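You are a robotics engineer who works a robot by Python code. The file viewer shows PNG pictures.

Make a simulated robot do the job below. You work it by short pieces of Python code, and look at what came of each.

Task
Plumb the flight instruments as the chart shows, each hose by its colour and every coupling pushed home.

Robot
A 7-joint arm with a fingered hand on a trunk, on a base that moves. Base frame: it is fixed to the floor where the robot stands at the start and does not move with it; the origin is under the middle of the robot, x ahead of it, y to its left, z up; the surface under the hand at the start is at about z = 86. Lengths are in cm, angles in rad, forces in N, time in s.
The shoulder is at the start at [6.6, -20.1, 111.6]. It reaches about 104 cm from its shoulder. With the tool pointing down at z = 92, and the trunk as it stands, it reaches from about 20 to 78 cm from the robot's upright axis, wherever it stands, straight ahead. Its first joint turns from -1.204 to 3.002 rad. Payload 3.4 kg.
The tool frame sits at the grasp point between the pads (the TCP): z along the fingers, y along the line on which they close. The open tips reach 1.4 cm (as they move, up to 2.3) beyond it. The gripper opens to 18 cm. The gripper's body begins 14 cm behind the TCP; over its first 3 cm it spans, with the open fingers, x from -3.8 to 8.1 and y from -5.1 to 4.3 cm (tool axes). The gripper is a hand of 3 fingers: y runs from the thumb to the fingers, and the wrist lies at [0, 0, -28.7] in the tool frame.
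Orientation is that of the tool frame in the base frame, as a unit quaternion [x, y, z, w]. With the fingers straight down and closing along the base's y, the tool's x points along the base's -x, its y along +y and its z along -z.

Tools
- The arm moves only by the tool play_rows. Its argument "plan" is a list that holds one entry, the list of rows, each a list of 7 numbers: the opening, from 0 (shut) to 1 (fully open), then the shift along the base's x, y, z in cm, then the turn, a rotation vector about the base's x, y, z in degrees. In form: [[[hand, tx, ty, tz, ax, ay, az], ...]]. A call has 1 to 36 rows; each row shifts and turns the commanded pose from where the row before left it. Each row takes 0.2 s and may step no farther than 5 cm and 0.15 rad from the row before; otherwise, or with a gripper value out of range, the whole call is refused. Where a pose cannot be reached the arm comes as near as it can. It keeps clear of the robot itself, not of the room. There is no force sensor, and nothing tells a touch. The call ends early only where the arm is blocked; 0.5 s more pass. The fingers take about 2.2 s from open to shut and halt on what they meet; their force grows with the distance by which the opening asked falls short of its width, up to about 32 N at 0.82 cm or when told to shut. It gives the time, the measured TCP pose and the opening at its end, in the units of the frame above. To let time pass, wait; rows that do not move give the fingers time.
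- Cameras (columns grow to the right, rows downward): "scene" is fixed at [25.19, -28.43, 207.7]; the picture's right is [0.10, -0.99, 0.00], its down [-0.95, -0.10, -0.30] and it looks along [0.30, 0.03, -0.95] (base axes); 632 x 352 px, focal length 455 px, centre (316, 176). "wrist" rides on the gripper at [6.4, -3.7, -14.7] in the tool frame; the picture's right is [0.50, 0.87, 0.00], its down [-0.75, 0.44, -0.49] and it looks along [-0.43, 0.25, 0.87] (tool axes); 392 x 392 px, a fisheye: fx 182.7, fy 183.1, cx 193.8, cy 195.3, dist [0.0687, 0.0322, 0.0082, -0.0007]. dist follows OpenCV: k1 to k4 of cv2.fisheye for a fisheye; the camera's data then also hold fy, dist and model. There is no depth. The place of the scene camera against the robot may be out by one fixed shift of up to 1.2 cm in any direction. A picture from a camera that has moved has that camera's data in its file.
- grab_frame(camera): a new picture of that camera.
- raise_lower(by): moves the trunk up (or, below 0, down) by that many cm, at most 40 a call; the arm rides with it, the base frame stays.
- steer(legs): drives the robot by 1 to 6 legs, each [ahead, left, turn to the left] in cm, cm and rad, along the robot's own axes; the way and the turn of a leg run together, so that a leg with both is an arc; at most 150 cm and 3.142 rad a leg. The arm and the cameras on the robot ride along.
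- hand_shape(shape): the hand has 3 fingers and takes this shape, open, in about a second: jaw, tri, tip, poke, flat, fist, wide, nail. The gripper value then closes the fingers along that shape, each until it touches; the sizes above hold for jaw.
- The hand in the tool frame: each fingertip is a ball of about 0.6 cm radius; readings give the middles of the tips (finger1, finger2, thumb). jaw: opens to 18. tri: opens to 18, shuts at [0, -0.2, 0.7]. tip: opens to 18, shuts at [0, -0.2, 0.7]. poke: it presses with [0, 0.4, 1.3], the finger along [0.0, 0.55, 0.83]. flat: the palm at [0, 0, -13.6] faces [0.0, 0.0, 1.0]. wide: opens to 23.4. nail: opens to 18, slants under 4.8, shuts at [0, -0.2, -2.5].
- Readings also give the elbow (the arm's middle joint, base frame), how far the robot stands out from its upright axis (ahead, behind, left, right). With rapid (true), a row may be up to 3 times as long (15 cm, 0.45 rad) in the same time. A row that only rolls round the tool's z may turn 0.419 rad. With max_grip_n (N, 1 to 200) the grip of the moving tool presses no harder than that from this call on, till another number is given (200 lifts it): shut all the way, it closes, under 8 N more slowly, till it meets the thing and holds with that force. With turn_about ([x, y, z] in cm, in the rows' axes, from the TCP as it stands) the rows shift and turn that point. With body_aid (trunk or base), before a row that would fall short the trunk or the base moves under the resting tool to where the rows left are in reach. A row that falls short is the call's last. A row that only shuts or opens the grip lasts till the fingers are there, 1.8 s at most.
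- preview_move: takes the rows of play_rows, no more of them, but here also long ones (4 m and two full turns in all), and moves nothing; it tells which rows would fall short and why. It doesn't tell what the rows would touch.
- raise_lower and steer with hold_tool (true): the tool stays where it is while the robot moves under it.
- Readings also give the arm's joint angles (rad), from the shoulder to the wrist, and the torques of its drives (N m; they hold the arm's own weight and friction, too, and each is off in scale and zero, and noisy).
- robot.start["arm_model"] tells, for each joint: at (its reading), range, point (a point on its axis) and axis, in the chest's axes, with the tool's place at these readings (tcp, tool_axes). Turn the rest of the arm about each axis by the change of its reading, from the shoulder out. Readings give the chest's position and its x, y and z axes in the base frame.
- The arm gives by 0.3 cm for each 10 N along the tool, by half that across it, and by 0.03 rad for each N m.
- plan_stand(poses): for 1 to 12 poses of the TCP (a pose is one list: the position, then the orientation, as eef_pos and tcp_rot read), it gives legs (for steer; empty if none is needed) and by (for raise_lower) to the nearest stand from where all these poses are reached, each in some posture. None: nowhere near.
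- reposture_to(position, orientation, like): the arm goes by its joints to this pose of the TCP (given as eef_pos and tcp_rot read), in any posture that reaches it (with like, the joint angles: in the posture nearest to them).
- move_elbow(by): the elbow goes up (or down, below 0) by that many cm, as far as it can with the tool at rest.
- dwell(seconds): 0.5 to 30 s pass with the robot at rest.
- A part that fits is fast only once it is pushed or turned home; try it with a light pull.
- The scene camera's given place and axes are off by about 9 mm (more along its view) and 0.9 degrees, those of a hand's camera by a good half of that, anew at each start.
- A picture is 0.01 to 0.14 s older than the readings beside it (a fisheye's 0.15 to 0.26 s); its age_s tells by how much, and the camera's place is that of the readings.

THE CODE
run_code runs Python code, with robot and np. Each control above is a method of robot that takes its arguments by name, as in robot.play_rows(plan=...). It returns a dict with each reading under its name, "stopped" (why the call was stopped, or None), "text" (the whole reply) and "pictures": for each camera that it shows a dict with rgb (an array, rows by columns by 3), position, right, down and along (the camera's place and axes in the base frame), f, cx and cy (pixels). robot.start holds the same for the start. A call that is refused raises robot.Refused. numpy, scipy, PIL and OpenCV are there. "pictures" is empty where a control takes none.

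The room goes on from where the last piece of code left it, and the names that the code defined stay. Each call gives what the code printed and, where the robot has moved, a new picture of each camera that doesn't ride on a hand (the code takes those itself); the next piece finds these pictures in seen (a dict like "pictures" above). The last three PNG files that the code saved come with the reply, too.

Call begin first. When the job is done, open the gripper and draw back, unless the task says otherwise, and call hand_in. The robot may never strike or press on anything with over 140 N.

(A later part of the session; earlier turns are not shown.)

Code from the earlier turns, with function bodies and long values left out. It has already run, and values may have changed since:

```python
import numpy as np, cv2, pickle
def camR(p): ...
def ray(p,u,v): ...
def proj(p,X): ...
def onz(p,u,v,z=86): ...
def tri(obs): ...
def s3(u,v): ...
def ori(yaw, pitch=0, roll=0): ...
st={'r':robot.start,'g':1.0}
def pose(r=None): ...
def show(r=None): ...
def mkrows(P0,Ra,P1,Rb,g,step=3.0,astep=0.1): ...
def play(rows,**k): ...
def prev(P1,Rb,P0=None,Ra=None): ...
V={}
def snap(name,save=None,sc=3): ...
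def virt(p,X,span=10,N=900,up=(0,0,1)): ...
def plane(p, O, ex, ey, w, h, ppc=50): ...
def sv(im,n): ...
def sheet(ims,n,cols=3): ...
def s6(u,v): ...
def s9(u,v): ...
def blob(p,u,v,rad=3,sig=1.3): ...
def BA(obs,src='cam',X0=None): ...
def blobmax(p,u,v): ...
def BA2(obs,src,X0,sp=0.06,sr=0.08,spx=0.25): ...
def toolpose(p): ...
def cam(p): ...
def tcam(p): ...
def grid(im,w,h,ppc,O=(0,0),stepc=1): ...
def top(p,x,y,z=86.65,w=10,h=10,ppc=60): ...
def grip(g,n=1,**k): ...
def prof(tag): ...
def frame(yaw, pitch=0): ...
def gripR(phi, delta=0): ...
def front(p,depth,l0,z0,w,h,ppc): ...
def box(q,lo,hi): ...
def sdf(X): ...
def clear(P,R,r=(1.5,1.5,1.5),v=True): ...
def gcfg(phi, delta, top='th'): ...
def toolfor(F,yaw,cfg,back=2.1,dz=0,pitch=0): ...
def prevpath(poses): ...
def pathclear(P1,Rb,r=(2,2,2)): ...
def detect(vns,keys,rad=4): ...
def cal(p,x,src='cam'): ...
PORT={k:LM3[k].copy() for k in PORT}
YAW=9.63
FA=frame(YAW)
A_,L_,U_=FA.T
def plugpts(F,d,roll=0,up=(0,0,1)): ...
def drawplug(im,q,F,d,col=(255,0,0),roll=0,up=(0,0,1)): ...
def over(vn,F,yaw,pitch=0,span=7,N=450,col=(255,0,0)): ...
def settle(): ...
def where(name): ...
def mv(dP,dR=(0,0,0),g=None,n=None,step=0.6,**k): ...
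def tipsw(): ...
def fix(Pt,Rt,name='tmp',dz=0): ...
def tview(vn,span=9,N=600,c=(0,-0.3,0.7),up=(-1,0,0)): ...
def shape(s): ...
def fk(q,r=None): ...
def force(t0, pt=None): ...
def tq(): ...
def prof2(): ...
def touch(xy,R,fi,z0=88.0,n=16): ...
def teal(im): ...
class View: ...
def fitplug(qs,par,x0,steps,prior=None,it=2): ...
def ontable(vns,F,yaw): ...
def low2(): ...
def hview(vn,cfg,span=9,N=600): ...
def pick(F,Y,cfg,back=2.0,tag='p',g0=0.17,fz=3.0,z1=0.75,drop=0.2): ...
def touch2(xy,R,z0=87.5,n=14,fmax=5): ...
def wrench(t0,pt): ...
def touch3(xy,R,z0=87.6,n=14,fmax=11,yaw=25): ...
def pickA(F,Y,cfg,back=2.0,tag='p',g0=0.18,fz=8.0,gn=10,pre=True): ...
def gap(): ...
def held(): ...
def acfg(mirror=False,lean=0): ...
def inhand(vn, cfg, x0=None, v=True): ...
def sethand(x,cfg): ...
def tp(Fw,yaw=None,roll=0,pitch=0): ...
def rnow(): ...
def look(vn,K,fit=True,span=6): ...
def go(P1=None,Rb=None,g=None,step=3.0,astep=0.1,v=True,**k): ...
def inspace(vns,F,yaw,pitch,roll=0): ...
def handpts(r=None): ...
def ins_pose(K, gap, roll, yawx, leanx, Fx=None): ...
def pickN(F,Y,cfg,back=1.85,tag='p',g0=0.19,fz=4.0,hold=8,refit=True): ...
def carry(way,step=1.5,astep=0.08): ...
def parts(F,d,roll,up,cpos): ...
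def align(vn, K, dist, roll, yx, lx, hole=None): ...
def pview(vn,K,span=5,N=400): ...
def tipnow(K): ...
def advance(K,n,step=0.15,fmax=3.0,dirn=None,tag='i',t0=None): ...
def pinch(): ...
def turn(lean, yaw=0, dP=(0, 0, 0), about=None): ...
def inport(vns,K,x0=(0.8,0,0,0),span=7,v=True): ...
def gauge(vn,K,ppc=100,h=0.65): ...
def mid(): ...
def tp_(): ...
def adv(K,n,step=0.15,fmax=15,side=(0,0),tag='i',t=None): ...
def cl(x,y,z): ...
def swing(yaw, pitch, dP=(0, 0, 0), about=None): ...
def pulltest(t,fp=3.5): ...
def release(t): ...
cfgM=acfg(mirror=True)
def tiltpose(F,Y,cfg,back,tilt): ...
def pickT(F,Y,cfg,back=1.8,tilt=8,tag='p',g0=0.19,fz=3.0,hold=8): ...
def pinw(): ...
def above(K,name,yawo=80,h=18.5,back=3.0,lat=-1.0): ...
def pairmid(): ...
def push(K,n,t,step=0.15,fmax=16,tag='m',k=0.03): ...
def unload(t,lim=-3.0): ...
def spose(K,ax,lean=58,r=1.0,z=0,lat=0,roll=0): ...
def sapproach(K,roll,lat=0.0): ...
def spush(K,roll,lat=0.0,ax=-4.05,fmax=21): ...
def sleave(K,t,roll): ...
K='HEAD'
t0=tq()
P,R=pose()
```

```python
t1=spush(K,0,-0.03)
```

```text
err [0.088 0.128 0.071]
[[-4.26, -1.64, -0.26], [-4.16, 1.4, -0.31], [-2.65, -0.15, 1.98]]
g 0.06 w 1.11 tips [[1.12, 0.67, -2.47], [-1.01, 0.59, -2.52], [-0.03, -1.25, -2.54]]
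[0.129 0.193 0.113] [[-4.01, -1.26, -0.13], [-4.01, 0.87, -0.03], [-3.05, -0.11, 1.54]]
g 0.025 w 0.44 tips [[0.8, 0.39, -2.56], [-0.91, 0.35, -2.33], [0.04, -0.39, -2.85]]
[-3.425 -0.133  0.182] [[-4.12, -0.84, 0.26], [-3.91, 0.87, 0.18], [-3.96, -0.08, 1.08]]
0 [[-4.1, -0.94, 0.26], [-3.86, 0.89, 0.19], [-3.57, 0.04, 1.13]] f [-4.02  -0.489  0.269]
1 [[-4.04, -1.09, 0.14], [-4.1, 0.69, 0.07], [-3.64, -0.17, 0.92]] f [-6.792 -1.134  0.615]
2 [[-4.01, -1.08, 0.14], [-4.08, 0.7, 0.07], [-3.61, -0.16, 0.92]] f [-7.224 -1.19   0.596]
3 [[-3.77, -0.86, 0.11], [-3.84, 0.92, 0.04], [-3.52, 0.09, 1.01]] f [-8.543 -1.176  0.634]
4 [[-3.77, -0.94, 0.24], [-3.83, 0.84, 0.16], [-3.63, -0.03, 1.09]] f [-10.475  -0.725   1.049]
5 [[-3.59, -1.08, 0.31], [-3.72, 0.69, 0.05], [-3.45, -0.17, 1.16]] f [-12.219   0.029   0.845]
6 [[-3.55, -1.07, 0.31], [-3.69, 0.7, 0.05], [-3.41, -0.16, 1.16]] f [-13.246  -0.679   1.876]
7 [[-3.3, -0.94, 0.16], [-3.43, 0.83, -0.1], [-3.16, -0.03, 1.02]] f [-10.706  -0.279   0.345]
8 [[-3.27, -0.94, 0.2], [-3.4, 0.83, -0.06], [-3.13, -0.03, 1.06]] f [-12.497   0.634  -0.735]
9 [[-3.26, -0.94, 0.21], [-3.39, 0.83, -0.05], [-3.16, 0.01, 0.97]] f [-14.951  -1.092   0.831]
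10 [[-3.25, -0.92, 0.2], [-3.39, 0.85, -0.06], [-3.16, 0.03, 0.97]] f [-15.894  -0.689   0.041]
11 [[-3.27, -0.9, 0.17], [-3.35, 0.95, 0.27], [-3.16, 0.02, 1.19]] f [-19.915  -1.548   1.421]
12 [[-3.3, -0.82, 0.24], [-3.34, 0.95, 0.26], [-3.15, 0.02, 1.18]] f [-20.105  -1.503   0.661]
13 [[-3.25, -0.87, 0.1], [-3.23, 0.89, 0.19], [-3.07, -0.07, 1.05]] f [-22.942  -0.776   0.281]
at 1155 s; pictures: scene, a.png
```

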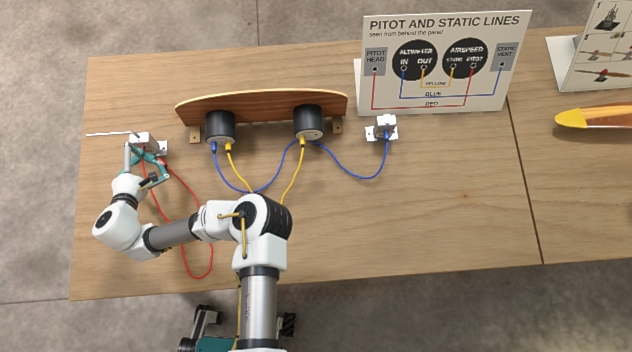

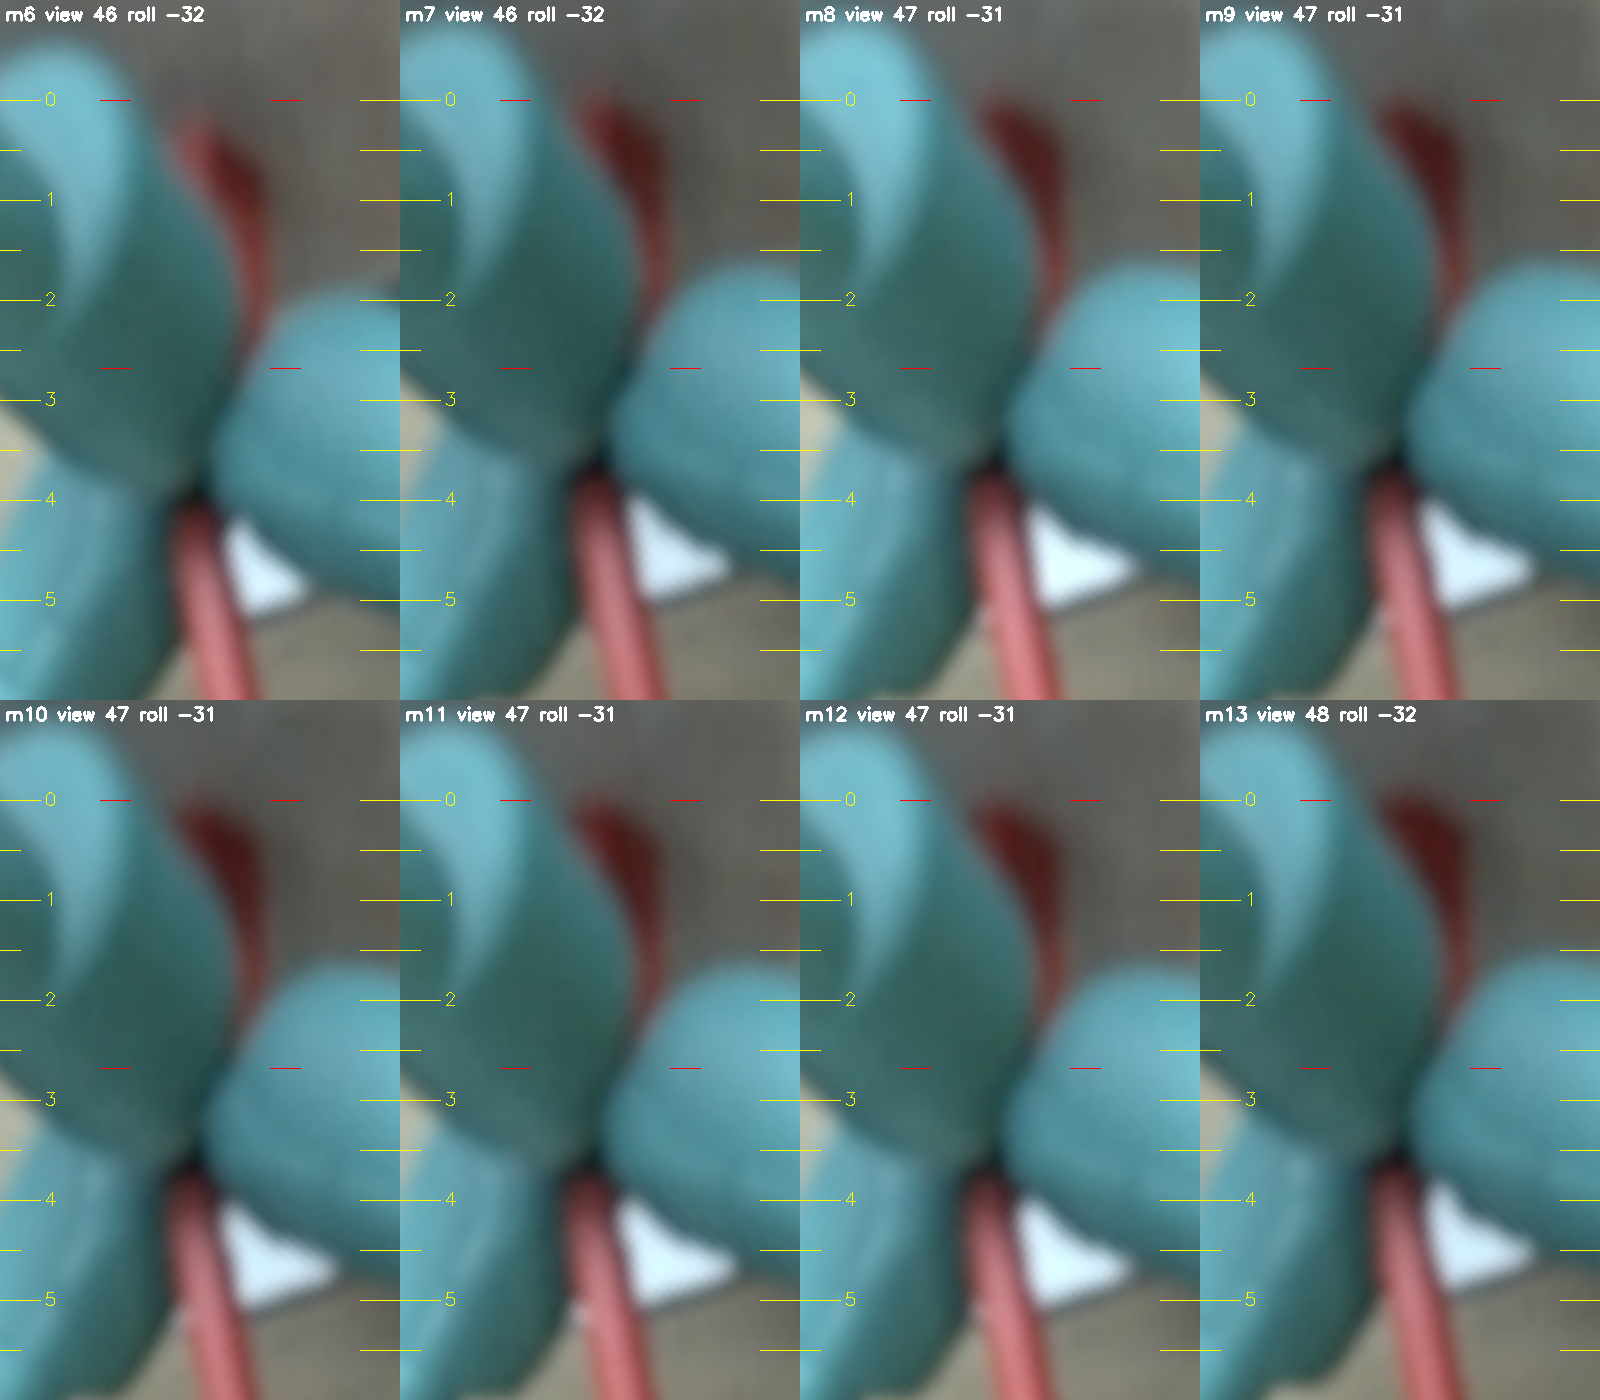

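```python
sleave(K,t1,0)
go(np.array([52,20,102.]),ori(YAW+80,0),step=1.5,astep=0.08)
above('HEAD','v4',h=22,back=4,lat=-3); sheet([gauge('v4','HEAD'),top(V['v4'],52,8,z=86.5,w=35,h=35,ppc=20)],'a.png',2)
```

```text
[-18.717   0.208   0.495] [-3.26  0.01  0.14]
[-13.882   1.862  -1.238] [-3.24 -0.02  0.25]
[-7.714  2.204 -2.017] [-3.37 -0.06  0.13]
[-2.022  2.309 -1.575] [-3.33 -0.09  0.18]
[-1.401  1.583 -1.862] [-3.35 -0.08  0.15]
[ 1.008  2.715 -2.796] [-3.42 -0.03  0.37]
[ 2.461  2.258 -2.328] [-3.6  -0.24  0.22]
g 0.14 w 2.52 tips [[1.69, 1.0, -2.54], [-1.63, 1.09, -2.46], [-0.02, -1.84, -2.56]]
[-0.662 -0.349  0.496] [[-4.18, -2.03, 0.07], [-4.16, 1.29, -0.04], [-2.69, -0.33, 2.5]]
[ 0.095  0.861 -0.543]
t 1167.6 pos [ 52.1   20.11 102.06] yaw,roll,pitch [89.92  0.   -0.  ] w 2.49 stop None q [1.679, -0.051, -1.52, 1.494, 1.642, -1.625, -1.592]
[(4.39, 'th', 'tube'), (4.48, 'thtip', 'tube'), (7.23, 'thtip', 'head'), (7.77, 'th', 'head'), (7.9, 'f2tip', 'tube'), (8.5, 'f1tip', 'tube')]
((5.81, 'thtip', 'tube'), np.float64(1.0))
at 1171 s; pictures: scene, a.png
```

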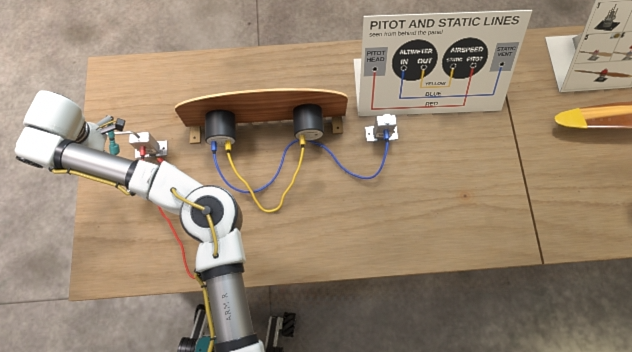

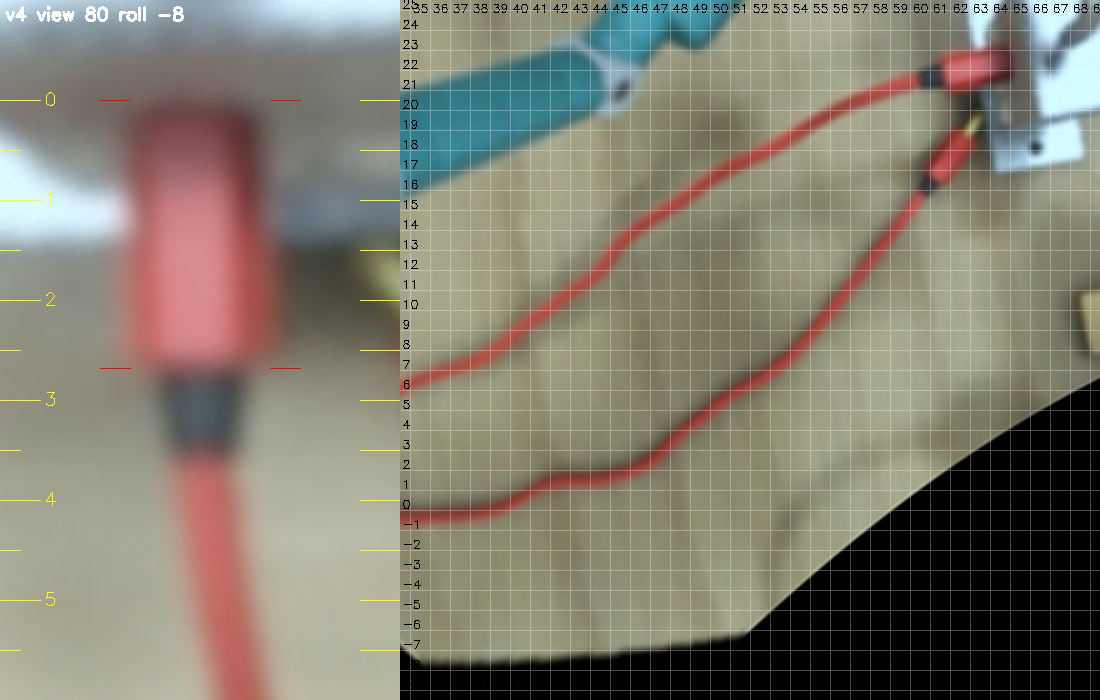

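```python
go(np.array([46,12,103.]),ori(90,0),step=2.5); st['r']=robot.hand_shape(shape='poke'); st['g']=1.0
go(np.array([45,5.5,92.]),ori(90,0),step=2); settle(); snap('r1'); T=tipsw()[2]; print(T)
sv(top(V['r1'],48,4,z=86.4,w=40,h=36,ppc=24),'a.png')
```

```text
t 1173.4 pos [ 45.82  11.93 102.9 ] yaw,roll,pitch [89.84 -0.32  0.  ] w 2.49 stop None q [1.677, 0.194, -1.496, 1.915, 1.667, -1.63, -1.414]
t 1177.0 pos [45.18  5.61 92.06] yaw,roll,pitch [90.    0.16  0.16] w 0.02 stop None q [1.545, 0.36, -1.646, 2.066, 1.48, -1.513, -1.429]
[45.097  5.591 91.23 ]
at 1177 s; pictures: scene, a.png
```

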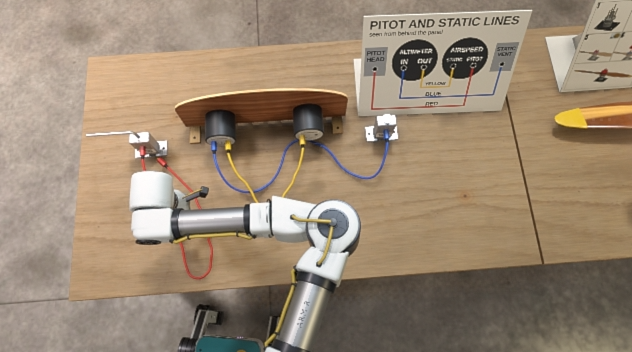

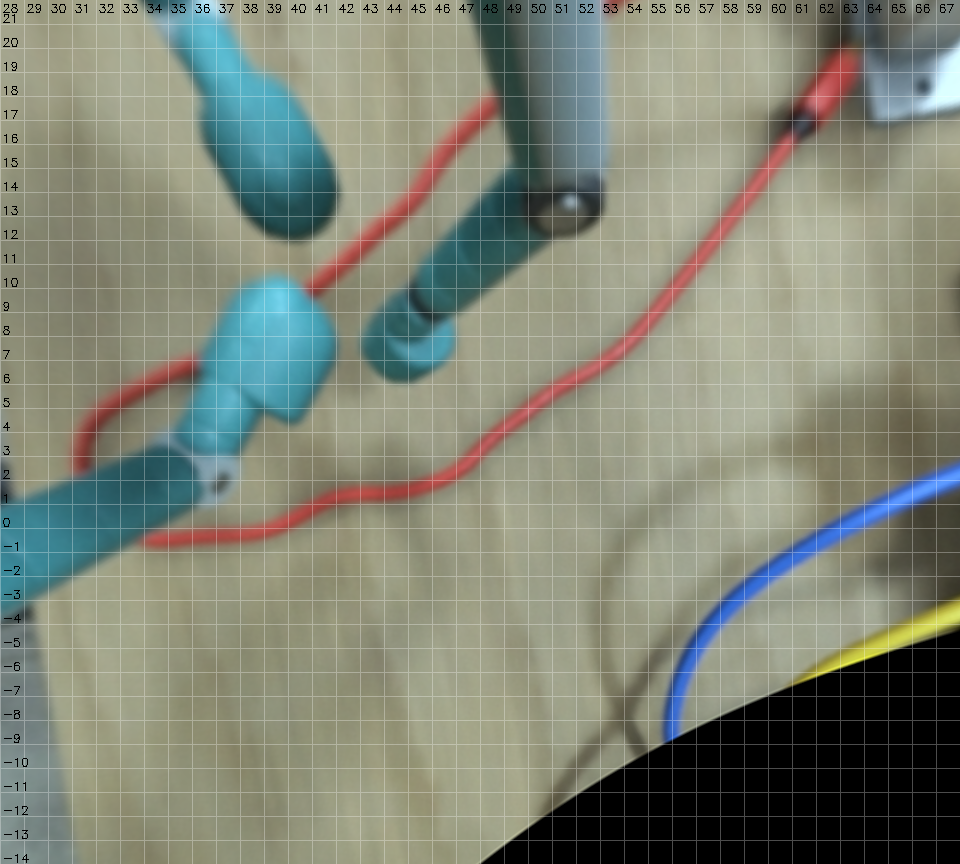

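```python
T=tipsw()[2]; mv(np.array([45.8,3.9,87.7])-T,step=0.8); settle(); t2=tq()
for i in range(6):
    mv([0,0,-0.2]); f=force(t2); print(tipsw()[2],f)
    if f[2]>3 or tipsw()[2][2]<86.85: break
mv([-0.6,-4,0],step=0.4); snap('r2'); print(tipsw()[2],force(t2))
mv([-0.6,-3.5,0],step=0.4); snap('r3'); print(tipsw()[2],force(t2))
sheet([top(V[n],48,4,z=86.4,w=40,h=36,ppc=22) for n in ('r2','r3')],'a.png',2)
```

```text
[45.658  3.842 87.18 ] [-0.421 -0.352  1.249]
[45.758  3.762 87.05 ] [ 0.513  0.541 -1.356]
[45.788  3.842 87.06 ] [-0.313 -0.394  1.151]
[45.628  3.742 86.79 ] [-0.293 -0.365  1.143]
[45.158 -0.148 86.66 ] [0.299 0.529 0.828]
[44.348 -3.548 86.74 ] [0.522 0.783 1.346]
at 1188 s; pictures: scene, a.png
```

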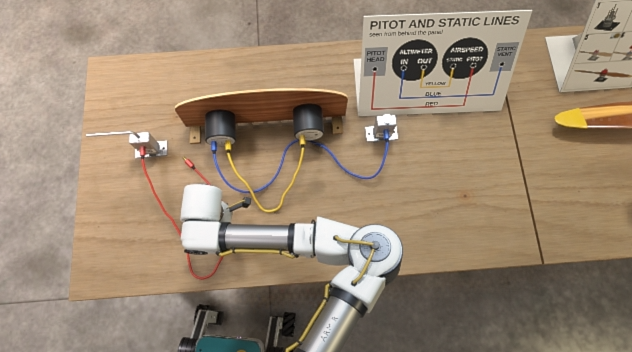

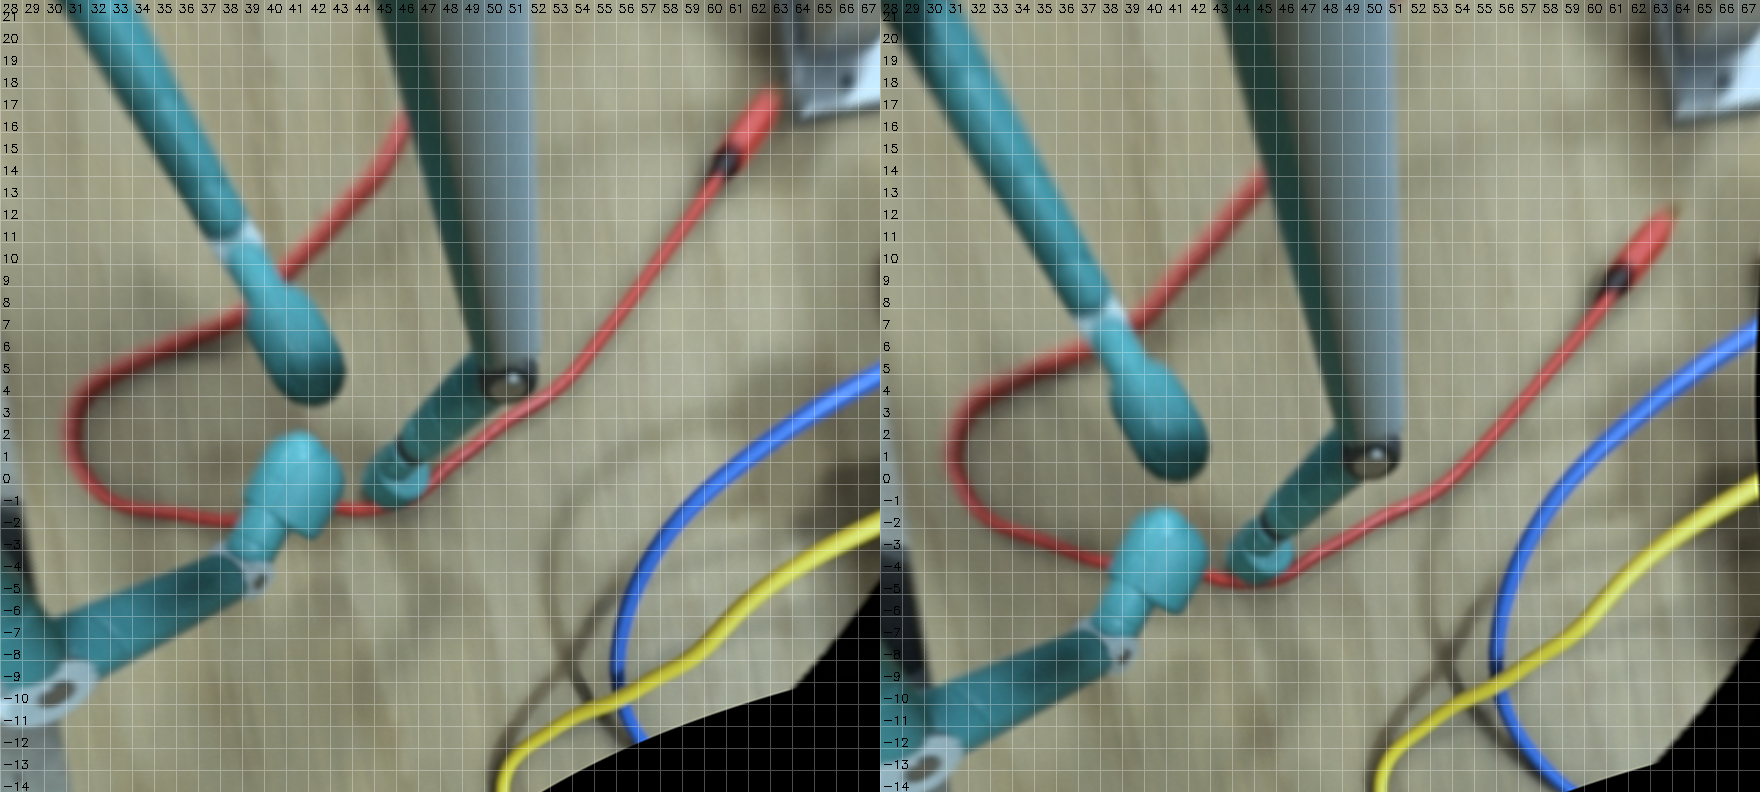

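```python
mv([-3,-1.2,0],step=0.4); snap('r4'); print(tipsw()[2],force(t2))
mv([0.2,1.5,0],step=0.3); mv([0,0,3],step=0.6); mv([6,8,7],step=2); settle(); snap('r5')
sheet([top(V[n],50,6,z=86.5,w=40,h=36,ppc=22) for n in ('r4','r5')],'a.png',2)
```

```text
[41.628 -4.738 86.86 ] [0.689 0.594 3.576]
at 1196 s; pictures: scene, a.png
```

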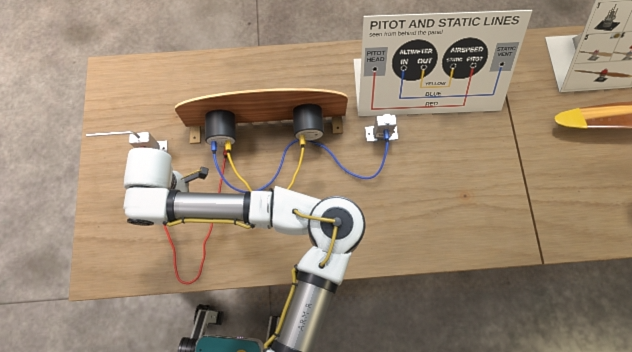

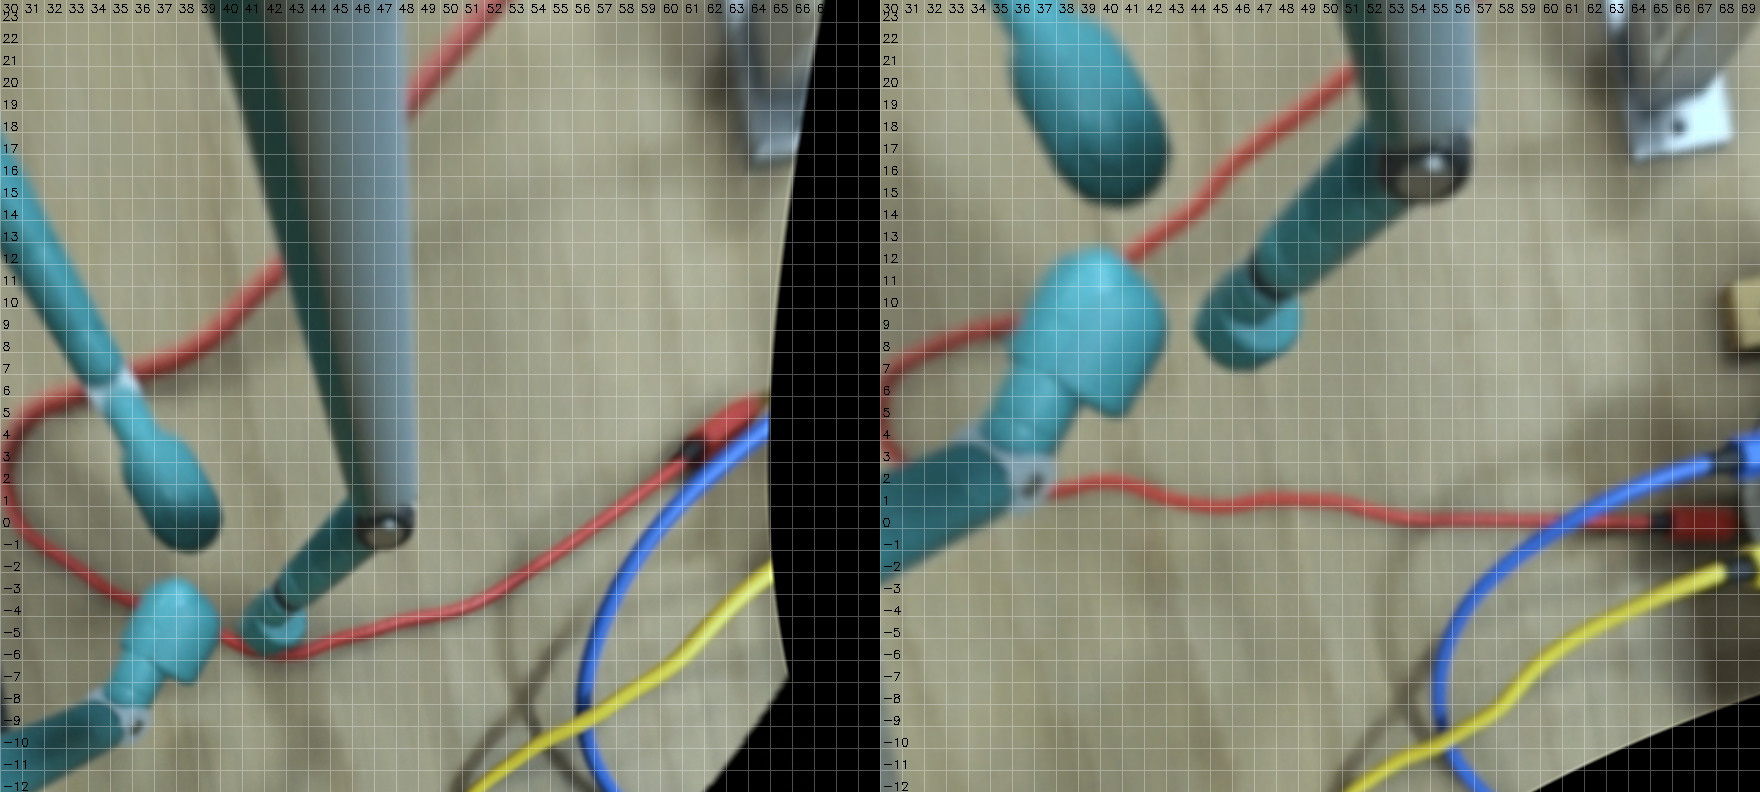

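```python
go(np.array([54,12,104.]),ori(100,0),step=2); go(np.array([59,15,104.]),ori(110,0),step=2); settle(); snap('r6')
go(np.array([55,8,104.]),ori(75,0),step=2); settle(); snap('r7')
sheet([top(V[n],62,9,z=86.3,w=32,h=32,ppc=28) for n in ('r6','r7')],'a.png',2)
```

```text
t 1197.3 pos [ 53.86  11.74 103.89] yaw,roll,pitch [99.98 -0.15 -0.18] w 0.02 stop None q [1.695, 0.15, -1.506, 1.646, 1.667, -1.644, -1.813]
t 1198.6 pos [ 58.98  15.23 104.04] yaw,roll,pitch [110.11   0.13   0.19] w 0.02 stop None q [1.695, 0.005, -1.511, 1.346, 1.649, -1.649, -2.147]
t 1201.1 pos [ 55.18   7.97 104.04] yaw,roll,pitch [75.21 -0.3   0.2 ] w 0.02 stop None q [1.737, 0.234, -1.536, 1.681, 1.703, -1.62, -1.428]
at 1202 s; pictures: scene, a.png
```

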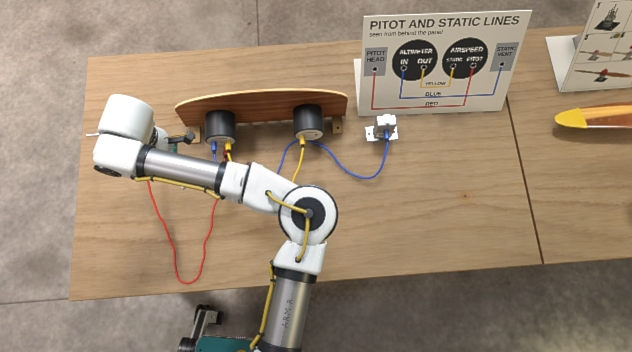

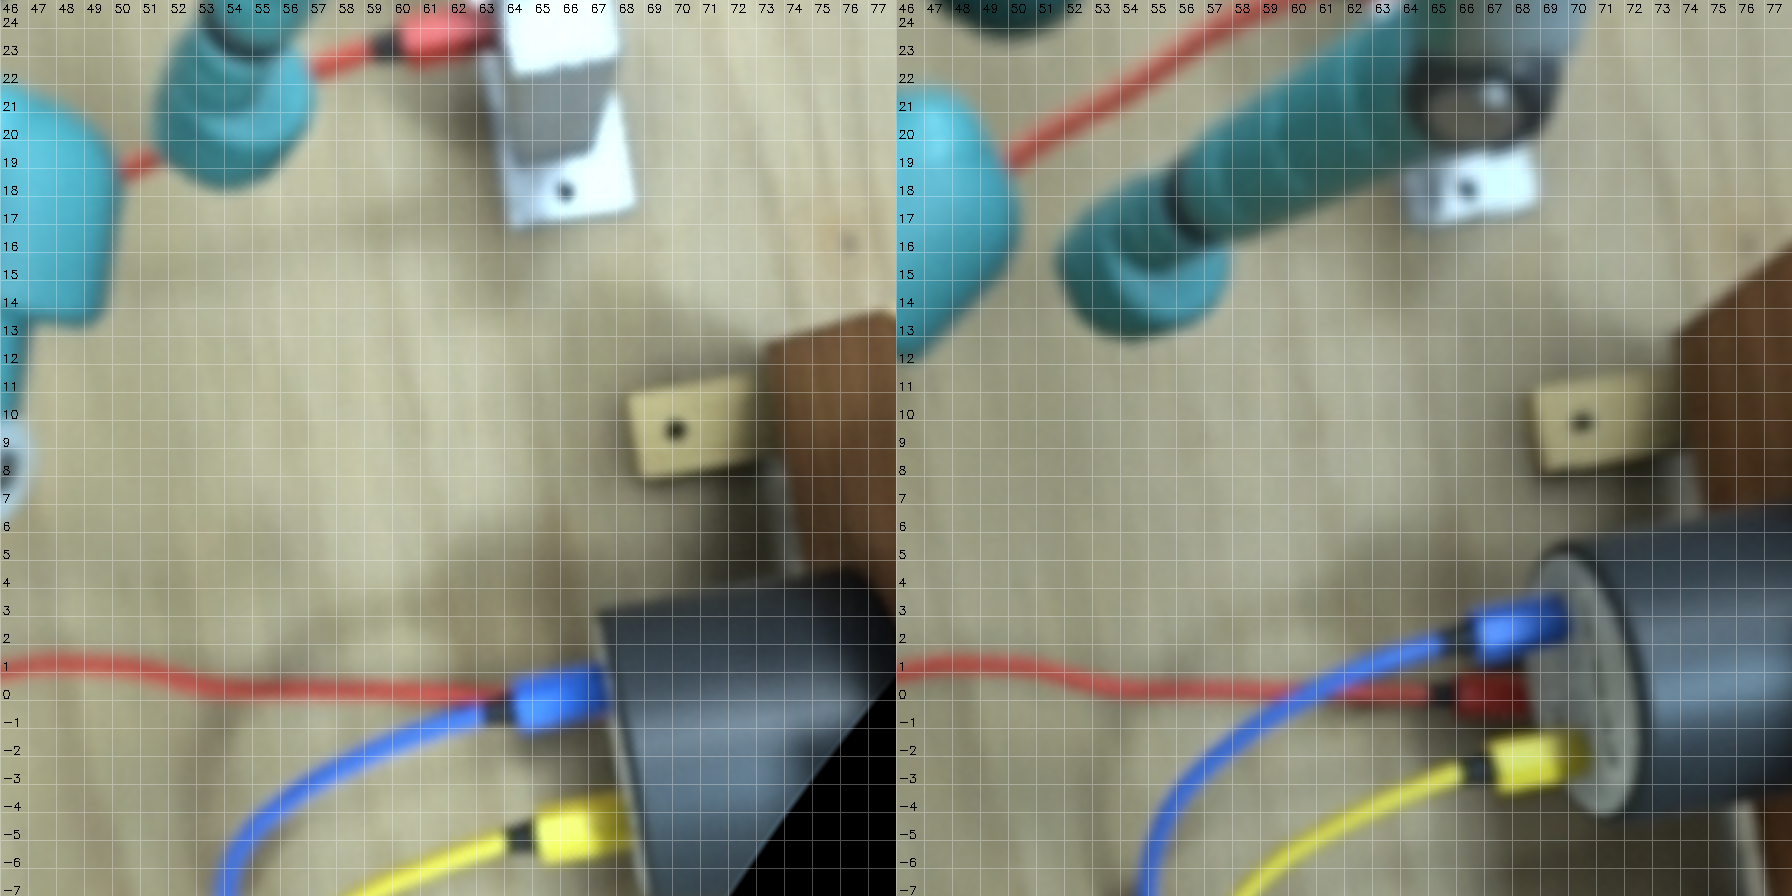

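```python
R1=ori(60,0)
pts=[(37.5,6.5),(35.5,12),(34.2,18),(34,24),(35,29)]
prevpath([(np.array([x_,y_,87.5]),R1) for x_,y_ in pts])
go(np.array([40,6,98.]),R1,step=2.5); go(np.array([37.5,6,91.]),R1,step=1.5); settle(); snap('r8'); print(tipsw()[2])
sv(top(V['r8'],38,14,z=86.4,w=36,h=44,ppc=22),'a.png')
```

```text
5 every row is in reach
fingertips at the last pose, as now bent (base frame): [[33.5, 28.1, 92.1], [34.9, 30.5, 92.1], [34.9, 28.9, 86.7]]
t 1203.5 pos [39.99  6.01 98.16] yaw,roll,pitch [59.84  0.37 -0.18] w 0.02 stop None q [1.689, 0.356, -1.606, 2.204, 1.642, -1.52, -0.77]
t 1205.3 pos [37.3   5.99 90.9 ] yaw,roll,pitch [59.84  0.06 -0.1 ] w 0.02 stop None q [1.571, 0.346, -1.742, 2.26, 1.435, -1.452, -0.691]
[37.409  5.844 90.15 ]
at 1206 s; pictures: scene, a.png
```

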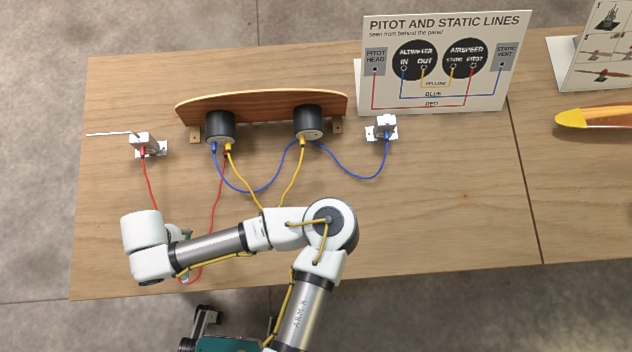

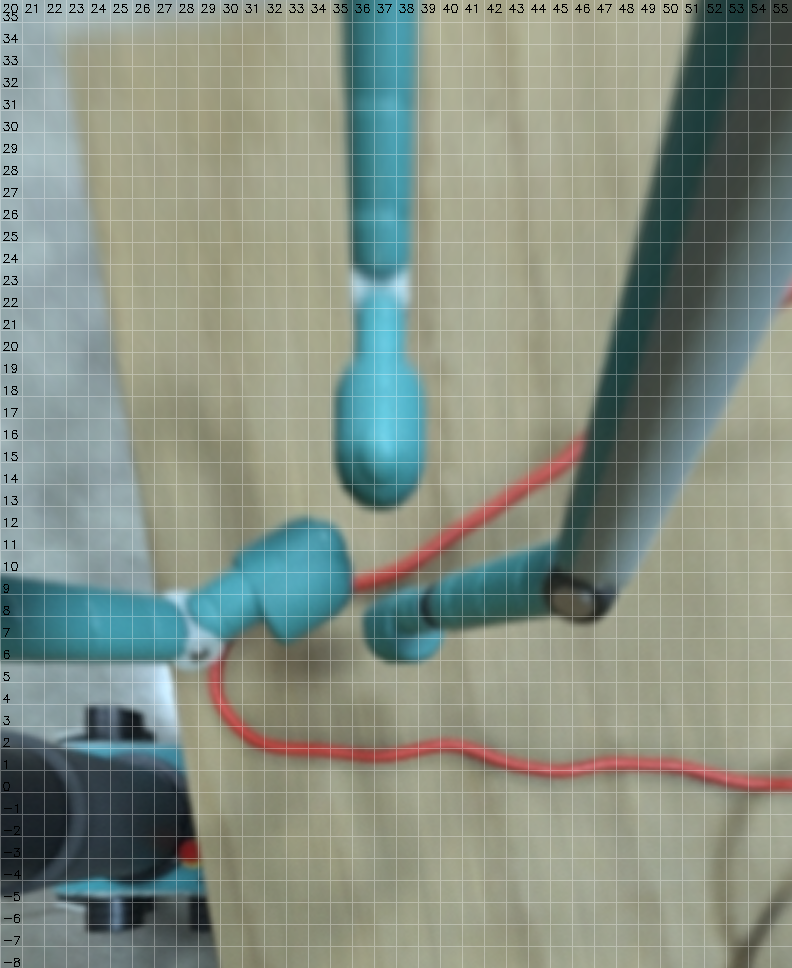

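```python
T=tipsw()[2]; mv(np.array([33.2,5.6,87.7])-T,step=0.8); settle(); t2=tq()
for i in range(6):
    mv([0,0,-0.2]); f=force(t2); print(tipsw()[2],f)
    if f[2]>3.5 or tipsw()[2][2]<86.88: break
ims=[]
for k,(x_,y_) in enumerate([(31.8,9.5),(30.6,14),(29.8,19)]):
    T=tipsw()[2]; mv([x_-T[0],y_-T[1],np.clip(86.78-T[2],-0.06,0.1)],step=0.4); print(tipsw()[2],force(t2))
snap('r9'); sv(top(V['r9'],42,14,z=86.4,w=44,h=44,ppc=22),'a.png')
```

```text
[33.221  5.753 87.54 ] [-0.014 -0.794  1.38 ]
[33.231  5.675 87.28 ] [-0.086 -0.437  1.1  ]
[33.209  5.694 87.16 ] [ 0.157 -0.591  0.91 ]
[33.259  5.634 86.85 ] [ 0.209 -0.675  0.984]
[31.783  9.58  86.8  ] [ 0.382 -0.901  0.715]
[30.59  14.082 86.8  ] [ 0.569 -0.755 -0.194]
[29.73  18.972 86.79 ] [ 1.806 -2.338  1.502]
at 1220 s; pictures: scene, a.png
```

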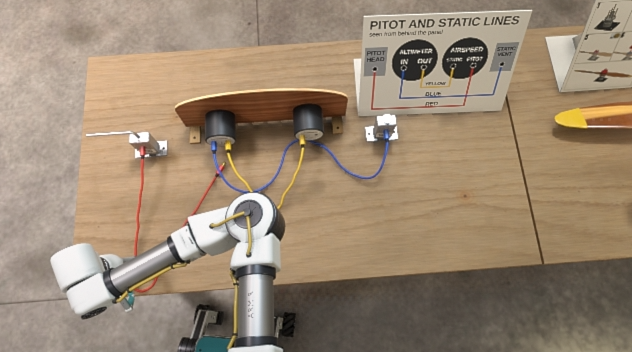

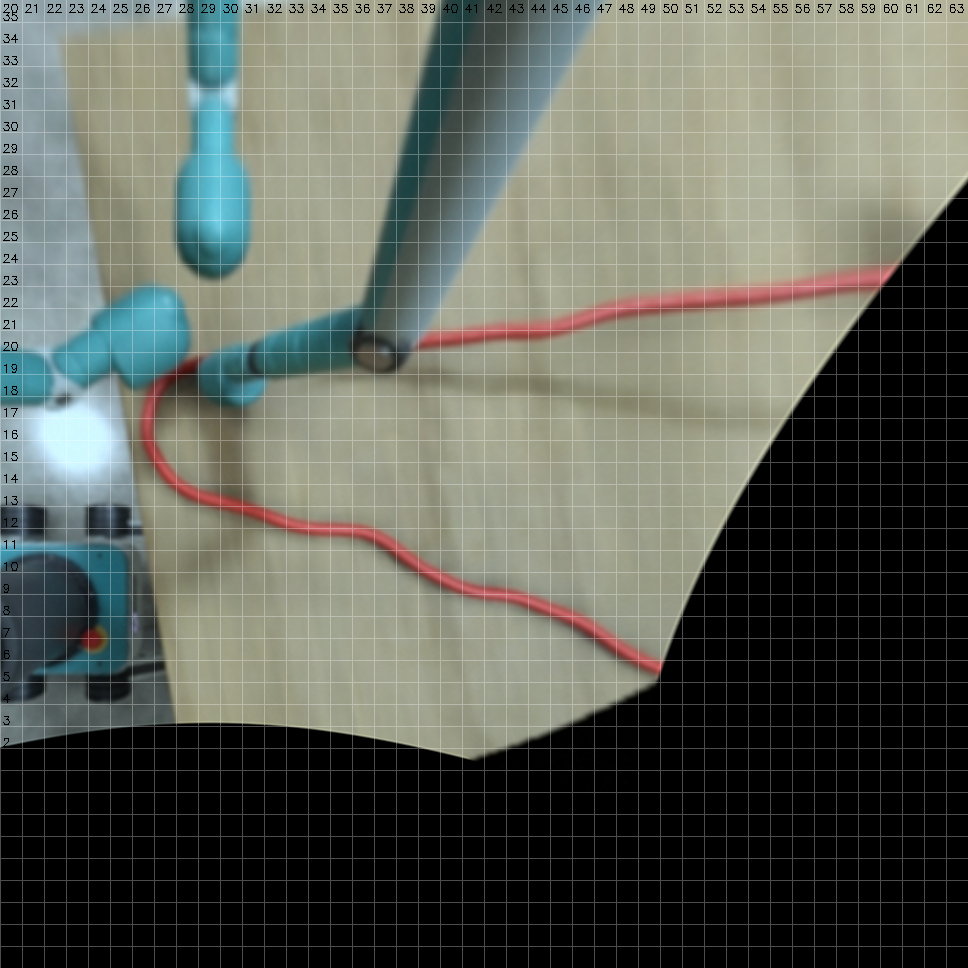

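```python
t2=tq()
for k,(x_,y_) in enumerate([(29.8,23.5),(30.4,27),(31.2,30)]):
    T=tipsw()[2]; mv([x_-T[0],y_-T[1],np.clip(86.8-T[2],-0.06,0.1)],step=0.4); print(tipsw()[2],force(t2))
mv([0,-1.2,0],step=0.3); mv([0,0,3],step=0.6); mv([3,-2,8],step=2)
go(np.array([48,14,103.]),ori(80,0),step=2.5); settle(); snap('r10'); sv(top(V['r10'],46,14,z=86.4,w=48,h=44,ppc=22),'a.png')
```

```text
[29.93  23.543 86.68 ] [-0.068 -0.151 -0.677]
[30.444 26.951 86.83 ] [ 0.887 -0.215 -1.743]
[31.124 30.122 86.85 ] [-0.263 -0.577 -0.797]
t 1234.9 pos [ 48.06  14.03 103.18] yaw,roll,pitch [80.02 -0.32  0.03] w 0.02 stop None q [1.653, 0.133, -1.464, 1.801, 1.639, -1.67, -1.29]
at 1235 s; pictures: scene, a.png
```

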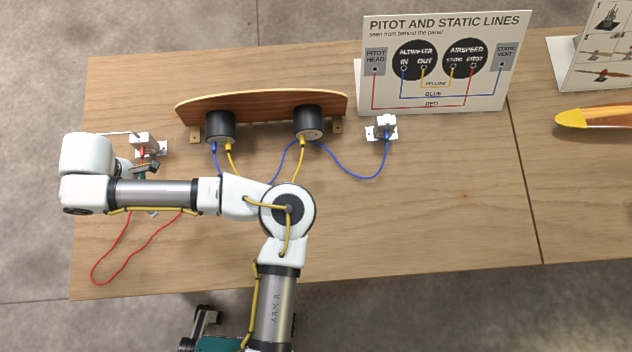

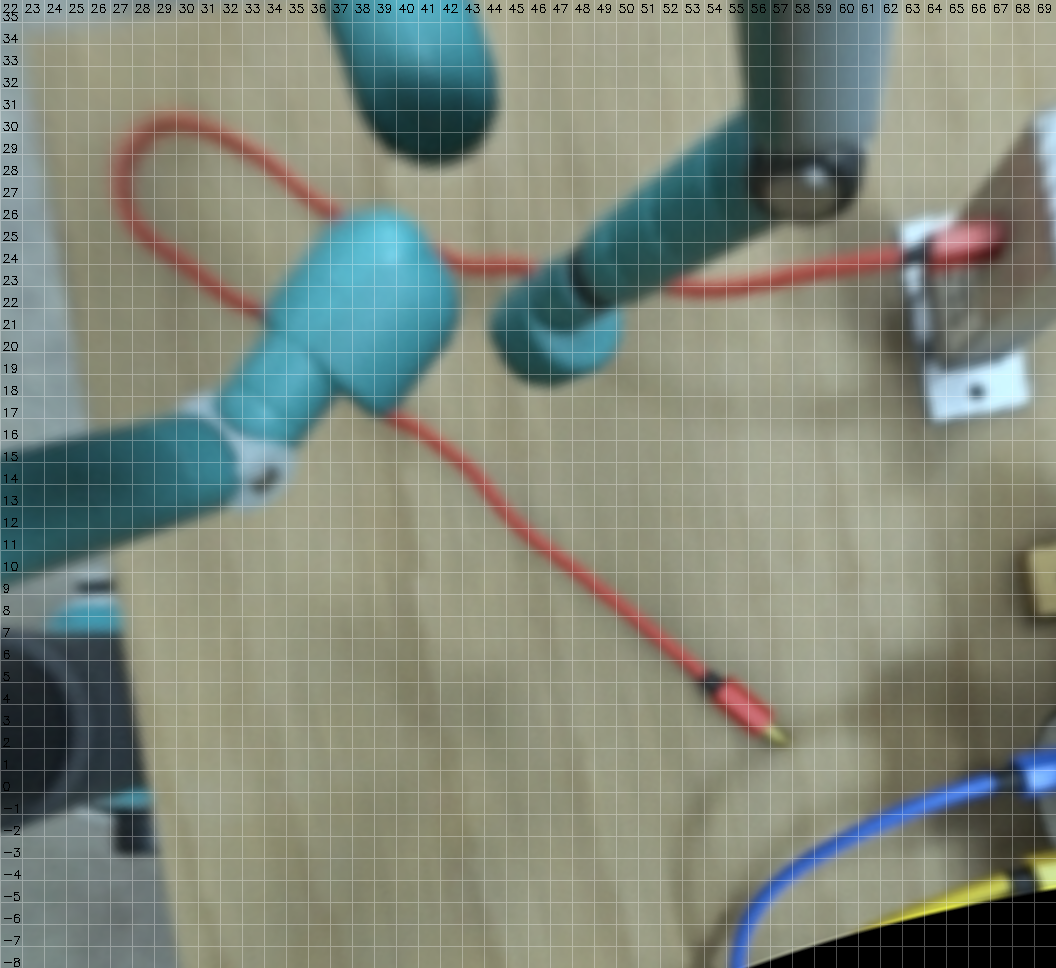

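```python
R1=ori(100,0); go(np.array([50.5,9.2,92.]),R1,step=2); settle(); T=tipsw()[2]; mv(np.array([50.6,9.3,87.7])-T,step=0.8); settle(); t2=tq()
for i in range(6):
    mv([0,0,-0.2]); f=force(t2)
    if f[2]>3.5 or tipsw()[2][2]<86.88: break
print(tipsw()[2],f)
mv([-3.0,-3.2,0],step=0.4); mv([-3.0,-2.4,0],step=0.4); print(tipsw()[2],force(t2)); snap('r11')
mv([0.9,0.7,0],step=0.3); mv([0,0,3],step=0.6); mv([0,0,8],step=2); settle(); snap('r12')
sheet([top(V[n],46,2,z=86.5,w=32,h=32,ppc=26) for n in ('r11','r12')],'a.png',2)
```

```text
t 1237.4 pos [50.37  9.17 91.92] yaw,roll,pitch [100.14   0.    -0.  ] w 0.02 stop None q [1.492, 0.243, -1.602, 1.824, 1.456, -1.545, -1.735]
[50.574  9.313 86.88 ] [-0.383 -0.791  1.361]
[44.754  3.703 86.98 ] [0.398 0.186 3.232]
at 1252 s; pictures: scene, a.png
```

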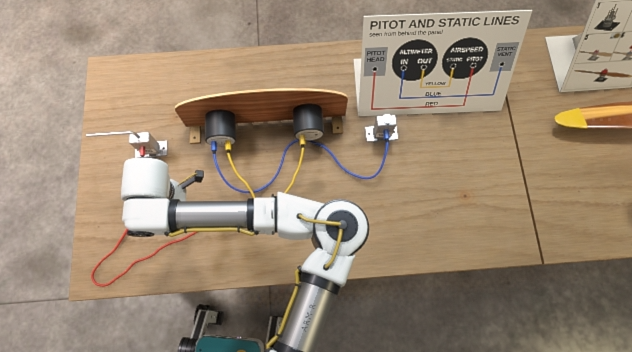

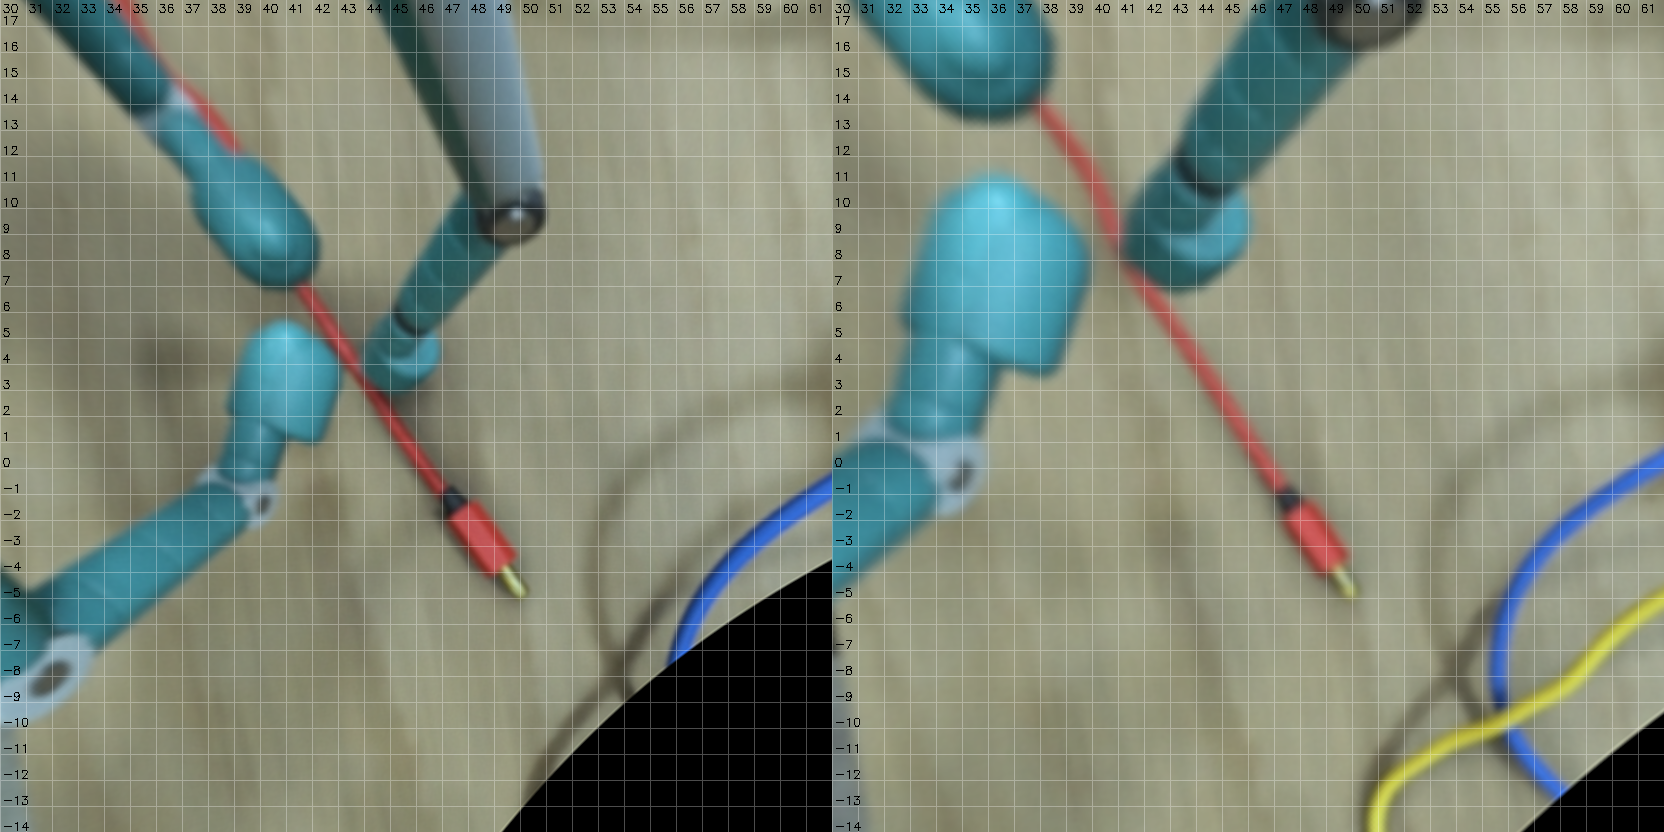

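```python
F,Y=ontable(['r12'],[49.15,-3.7],-54); cfg=cfgM
shape('nail'); grip(0.19,1,max_grip_n=5)
Pg,Rg=tiltpose(F,Y,cfg,1.8,6)
way=[(np.array([46,0,98.]),ori(0,0)),(Pg+[0,0,10],Rg),(Pg+[0,0,4],Rg)]; prevpath(way+[(Pg,Rg)])
for P1,R1 in way: print(pathclear(P1,R1,None)); go(P1,R1,step=2,astep=0.12)
settle(); snap('r13'); F,Y=ontable(['r13'],F,Y); sheet([over('r13',F,Y,span=12,N=700),cv2.resize(V['r13']['rgb'],(700,700),interpolation=cv2.INTER_CUBIC)],'a.png',2)
```

```text
plug [49.366 -3.816] -55.252459903777655 172.38819992945602
g 0.19 w 3.45 tips [[1.98, 1.09, -2.45], [-2.04, 1.23, -2.48], [-0.03, -2.28, -2.56]]
9 every row is in reach
fingertips at the last pose, as now bent (base frame): [[49.8, -1.3, 87.0], [48.1, -5.0, 86.7], [45.7, -1.7, 86.7]]
((13.82, 'f1tip', 'table'), np.float64(1.0))
t 1258.6 pos [45.91 -0.02 98.02] yaw,roll,pitch [ 0.23  0.34 -0.11] w 3.44 stop None q [1.564, 0.506, -1.517, 2.143, 1.566, -1.613, 0.063]
((9.88, 'thtip', 'table'), np.float64(1.0))
t 1262.6 pos [48.02 -2.44 94.1 ] yaw,roll,pitch [-115.58    2.6    -5.41] w 3.44 stop None q [1.45, 0.609, -1.529, 2.192, 1.365, -1.546, 2.023]
((3.88, 'thtip', 'table'), np.float64(1.0))
t 1263.8 pos [48.18 -2.44 88.17] yaw,roll,pitch [-115.61    3.3    -5.24] w 3.44 stop None q [1.37, 0.6, -1.614, 2.161, 1.227, -1.478, 2.018]
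plug [49.191 -3.67 ] -55.34908756026623 389.5356297769077
at 1264 s; pictures: scene, a.png
```

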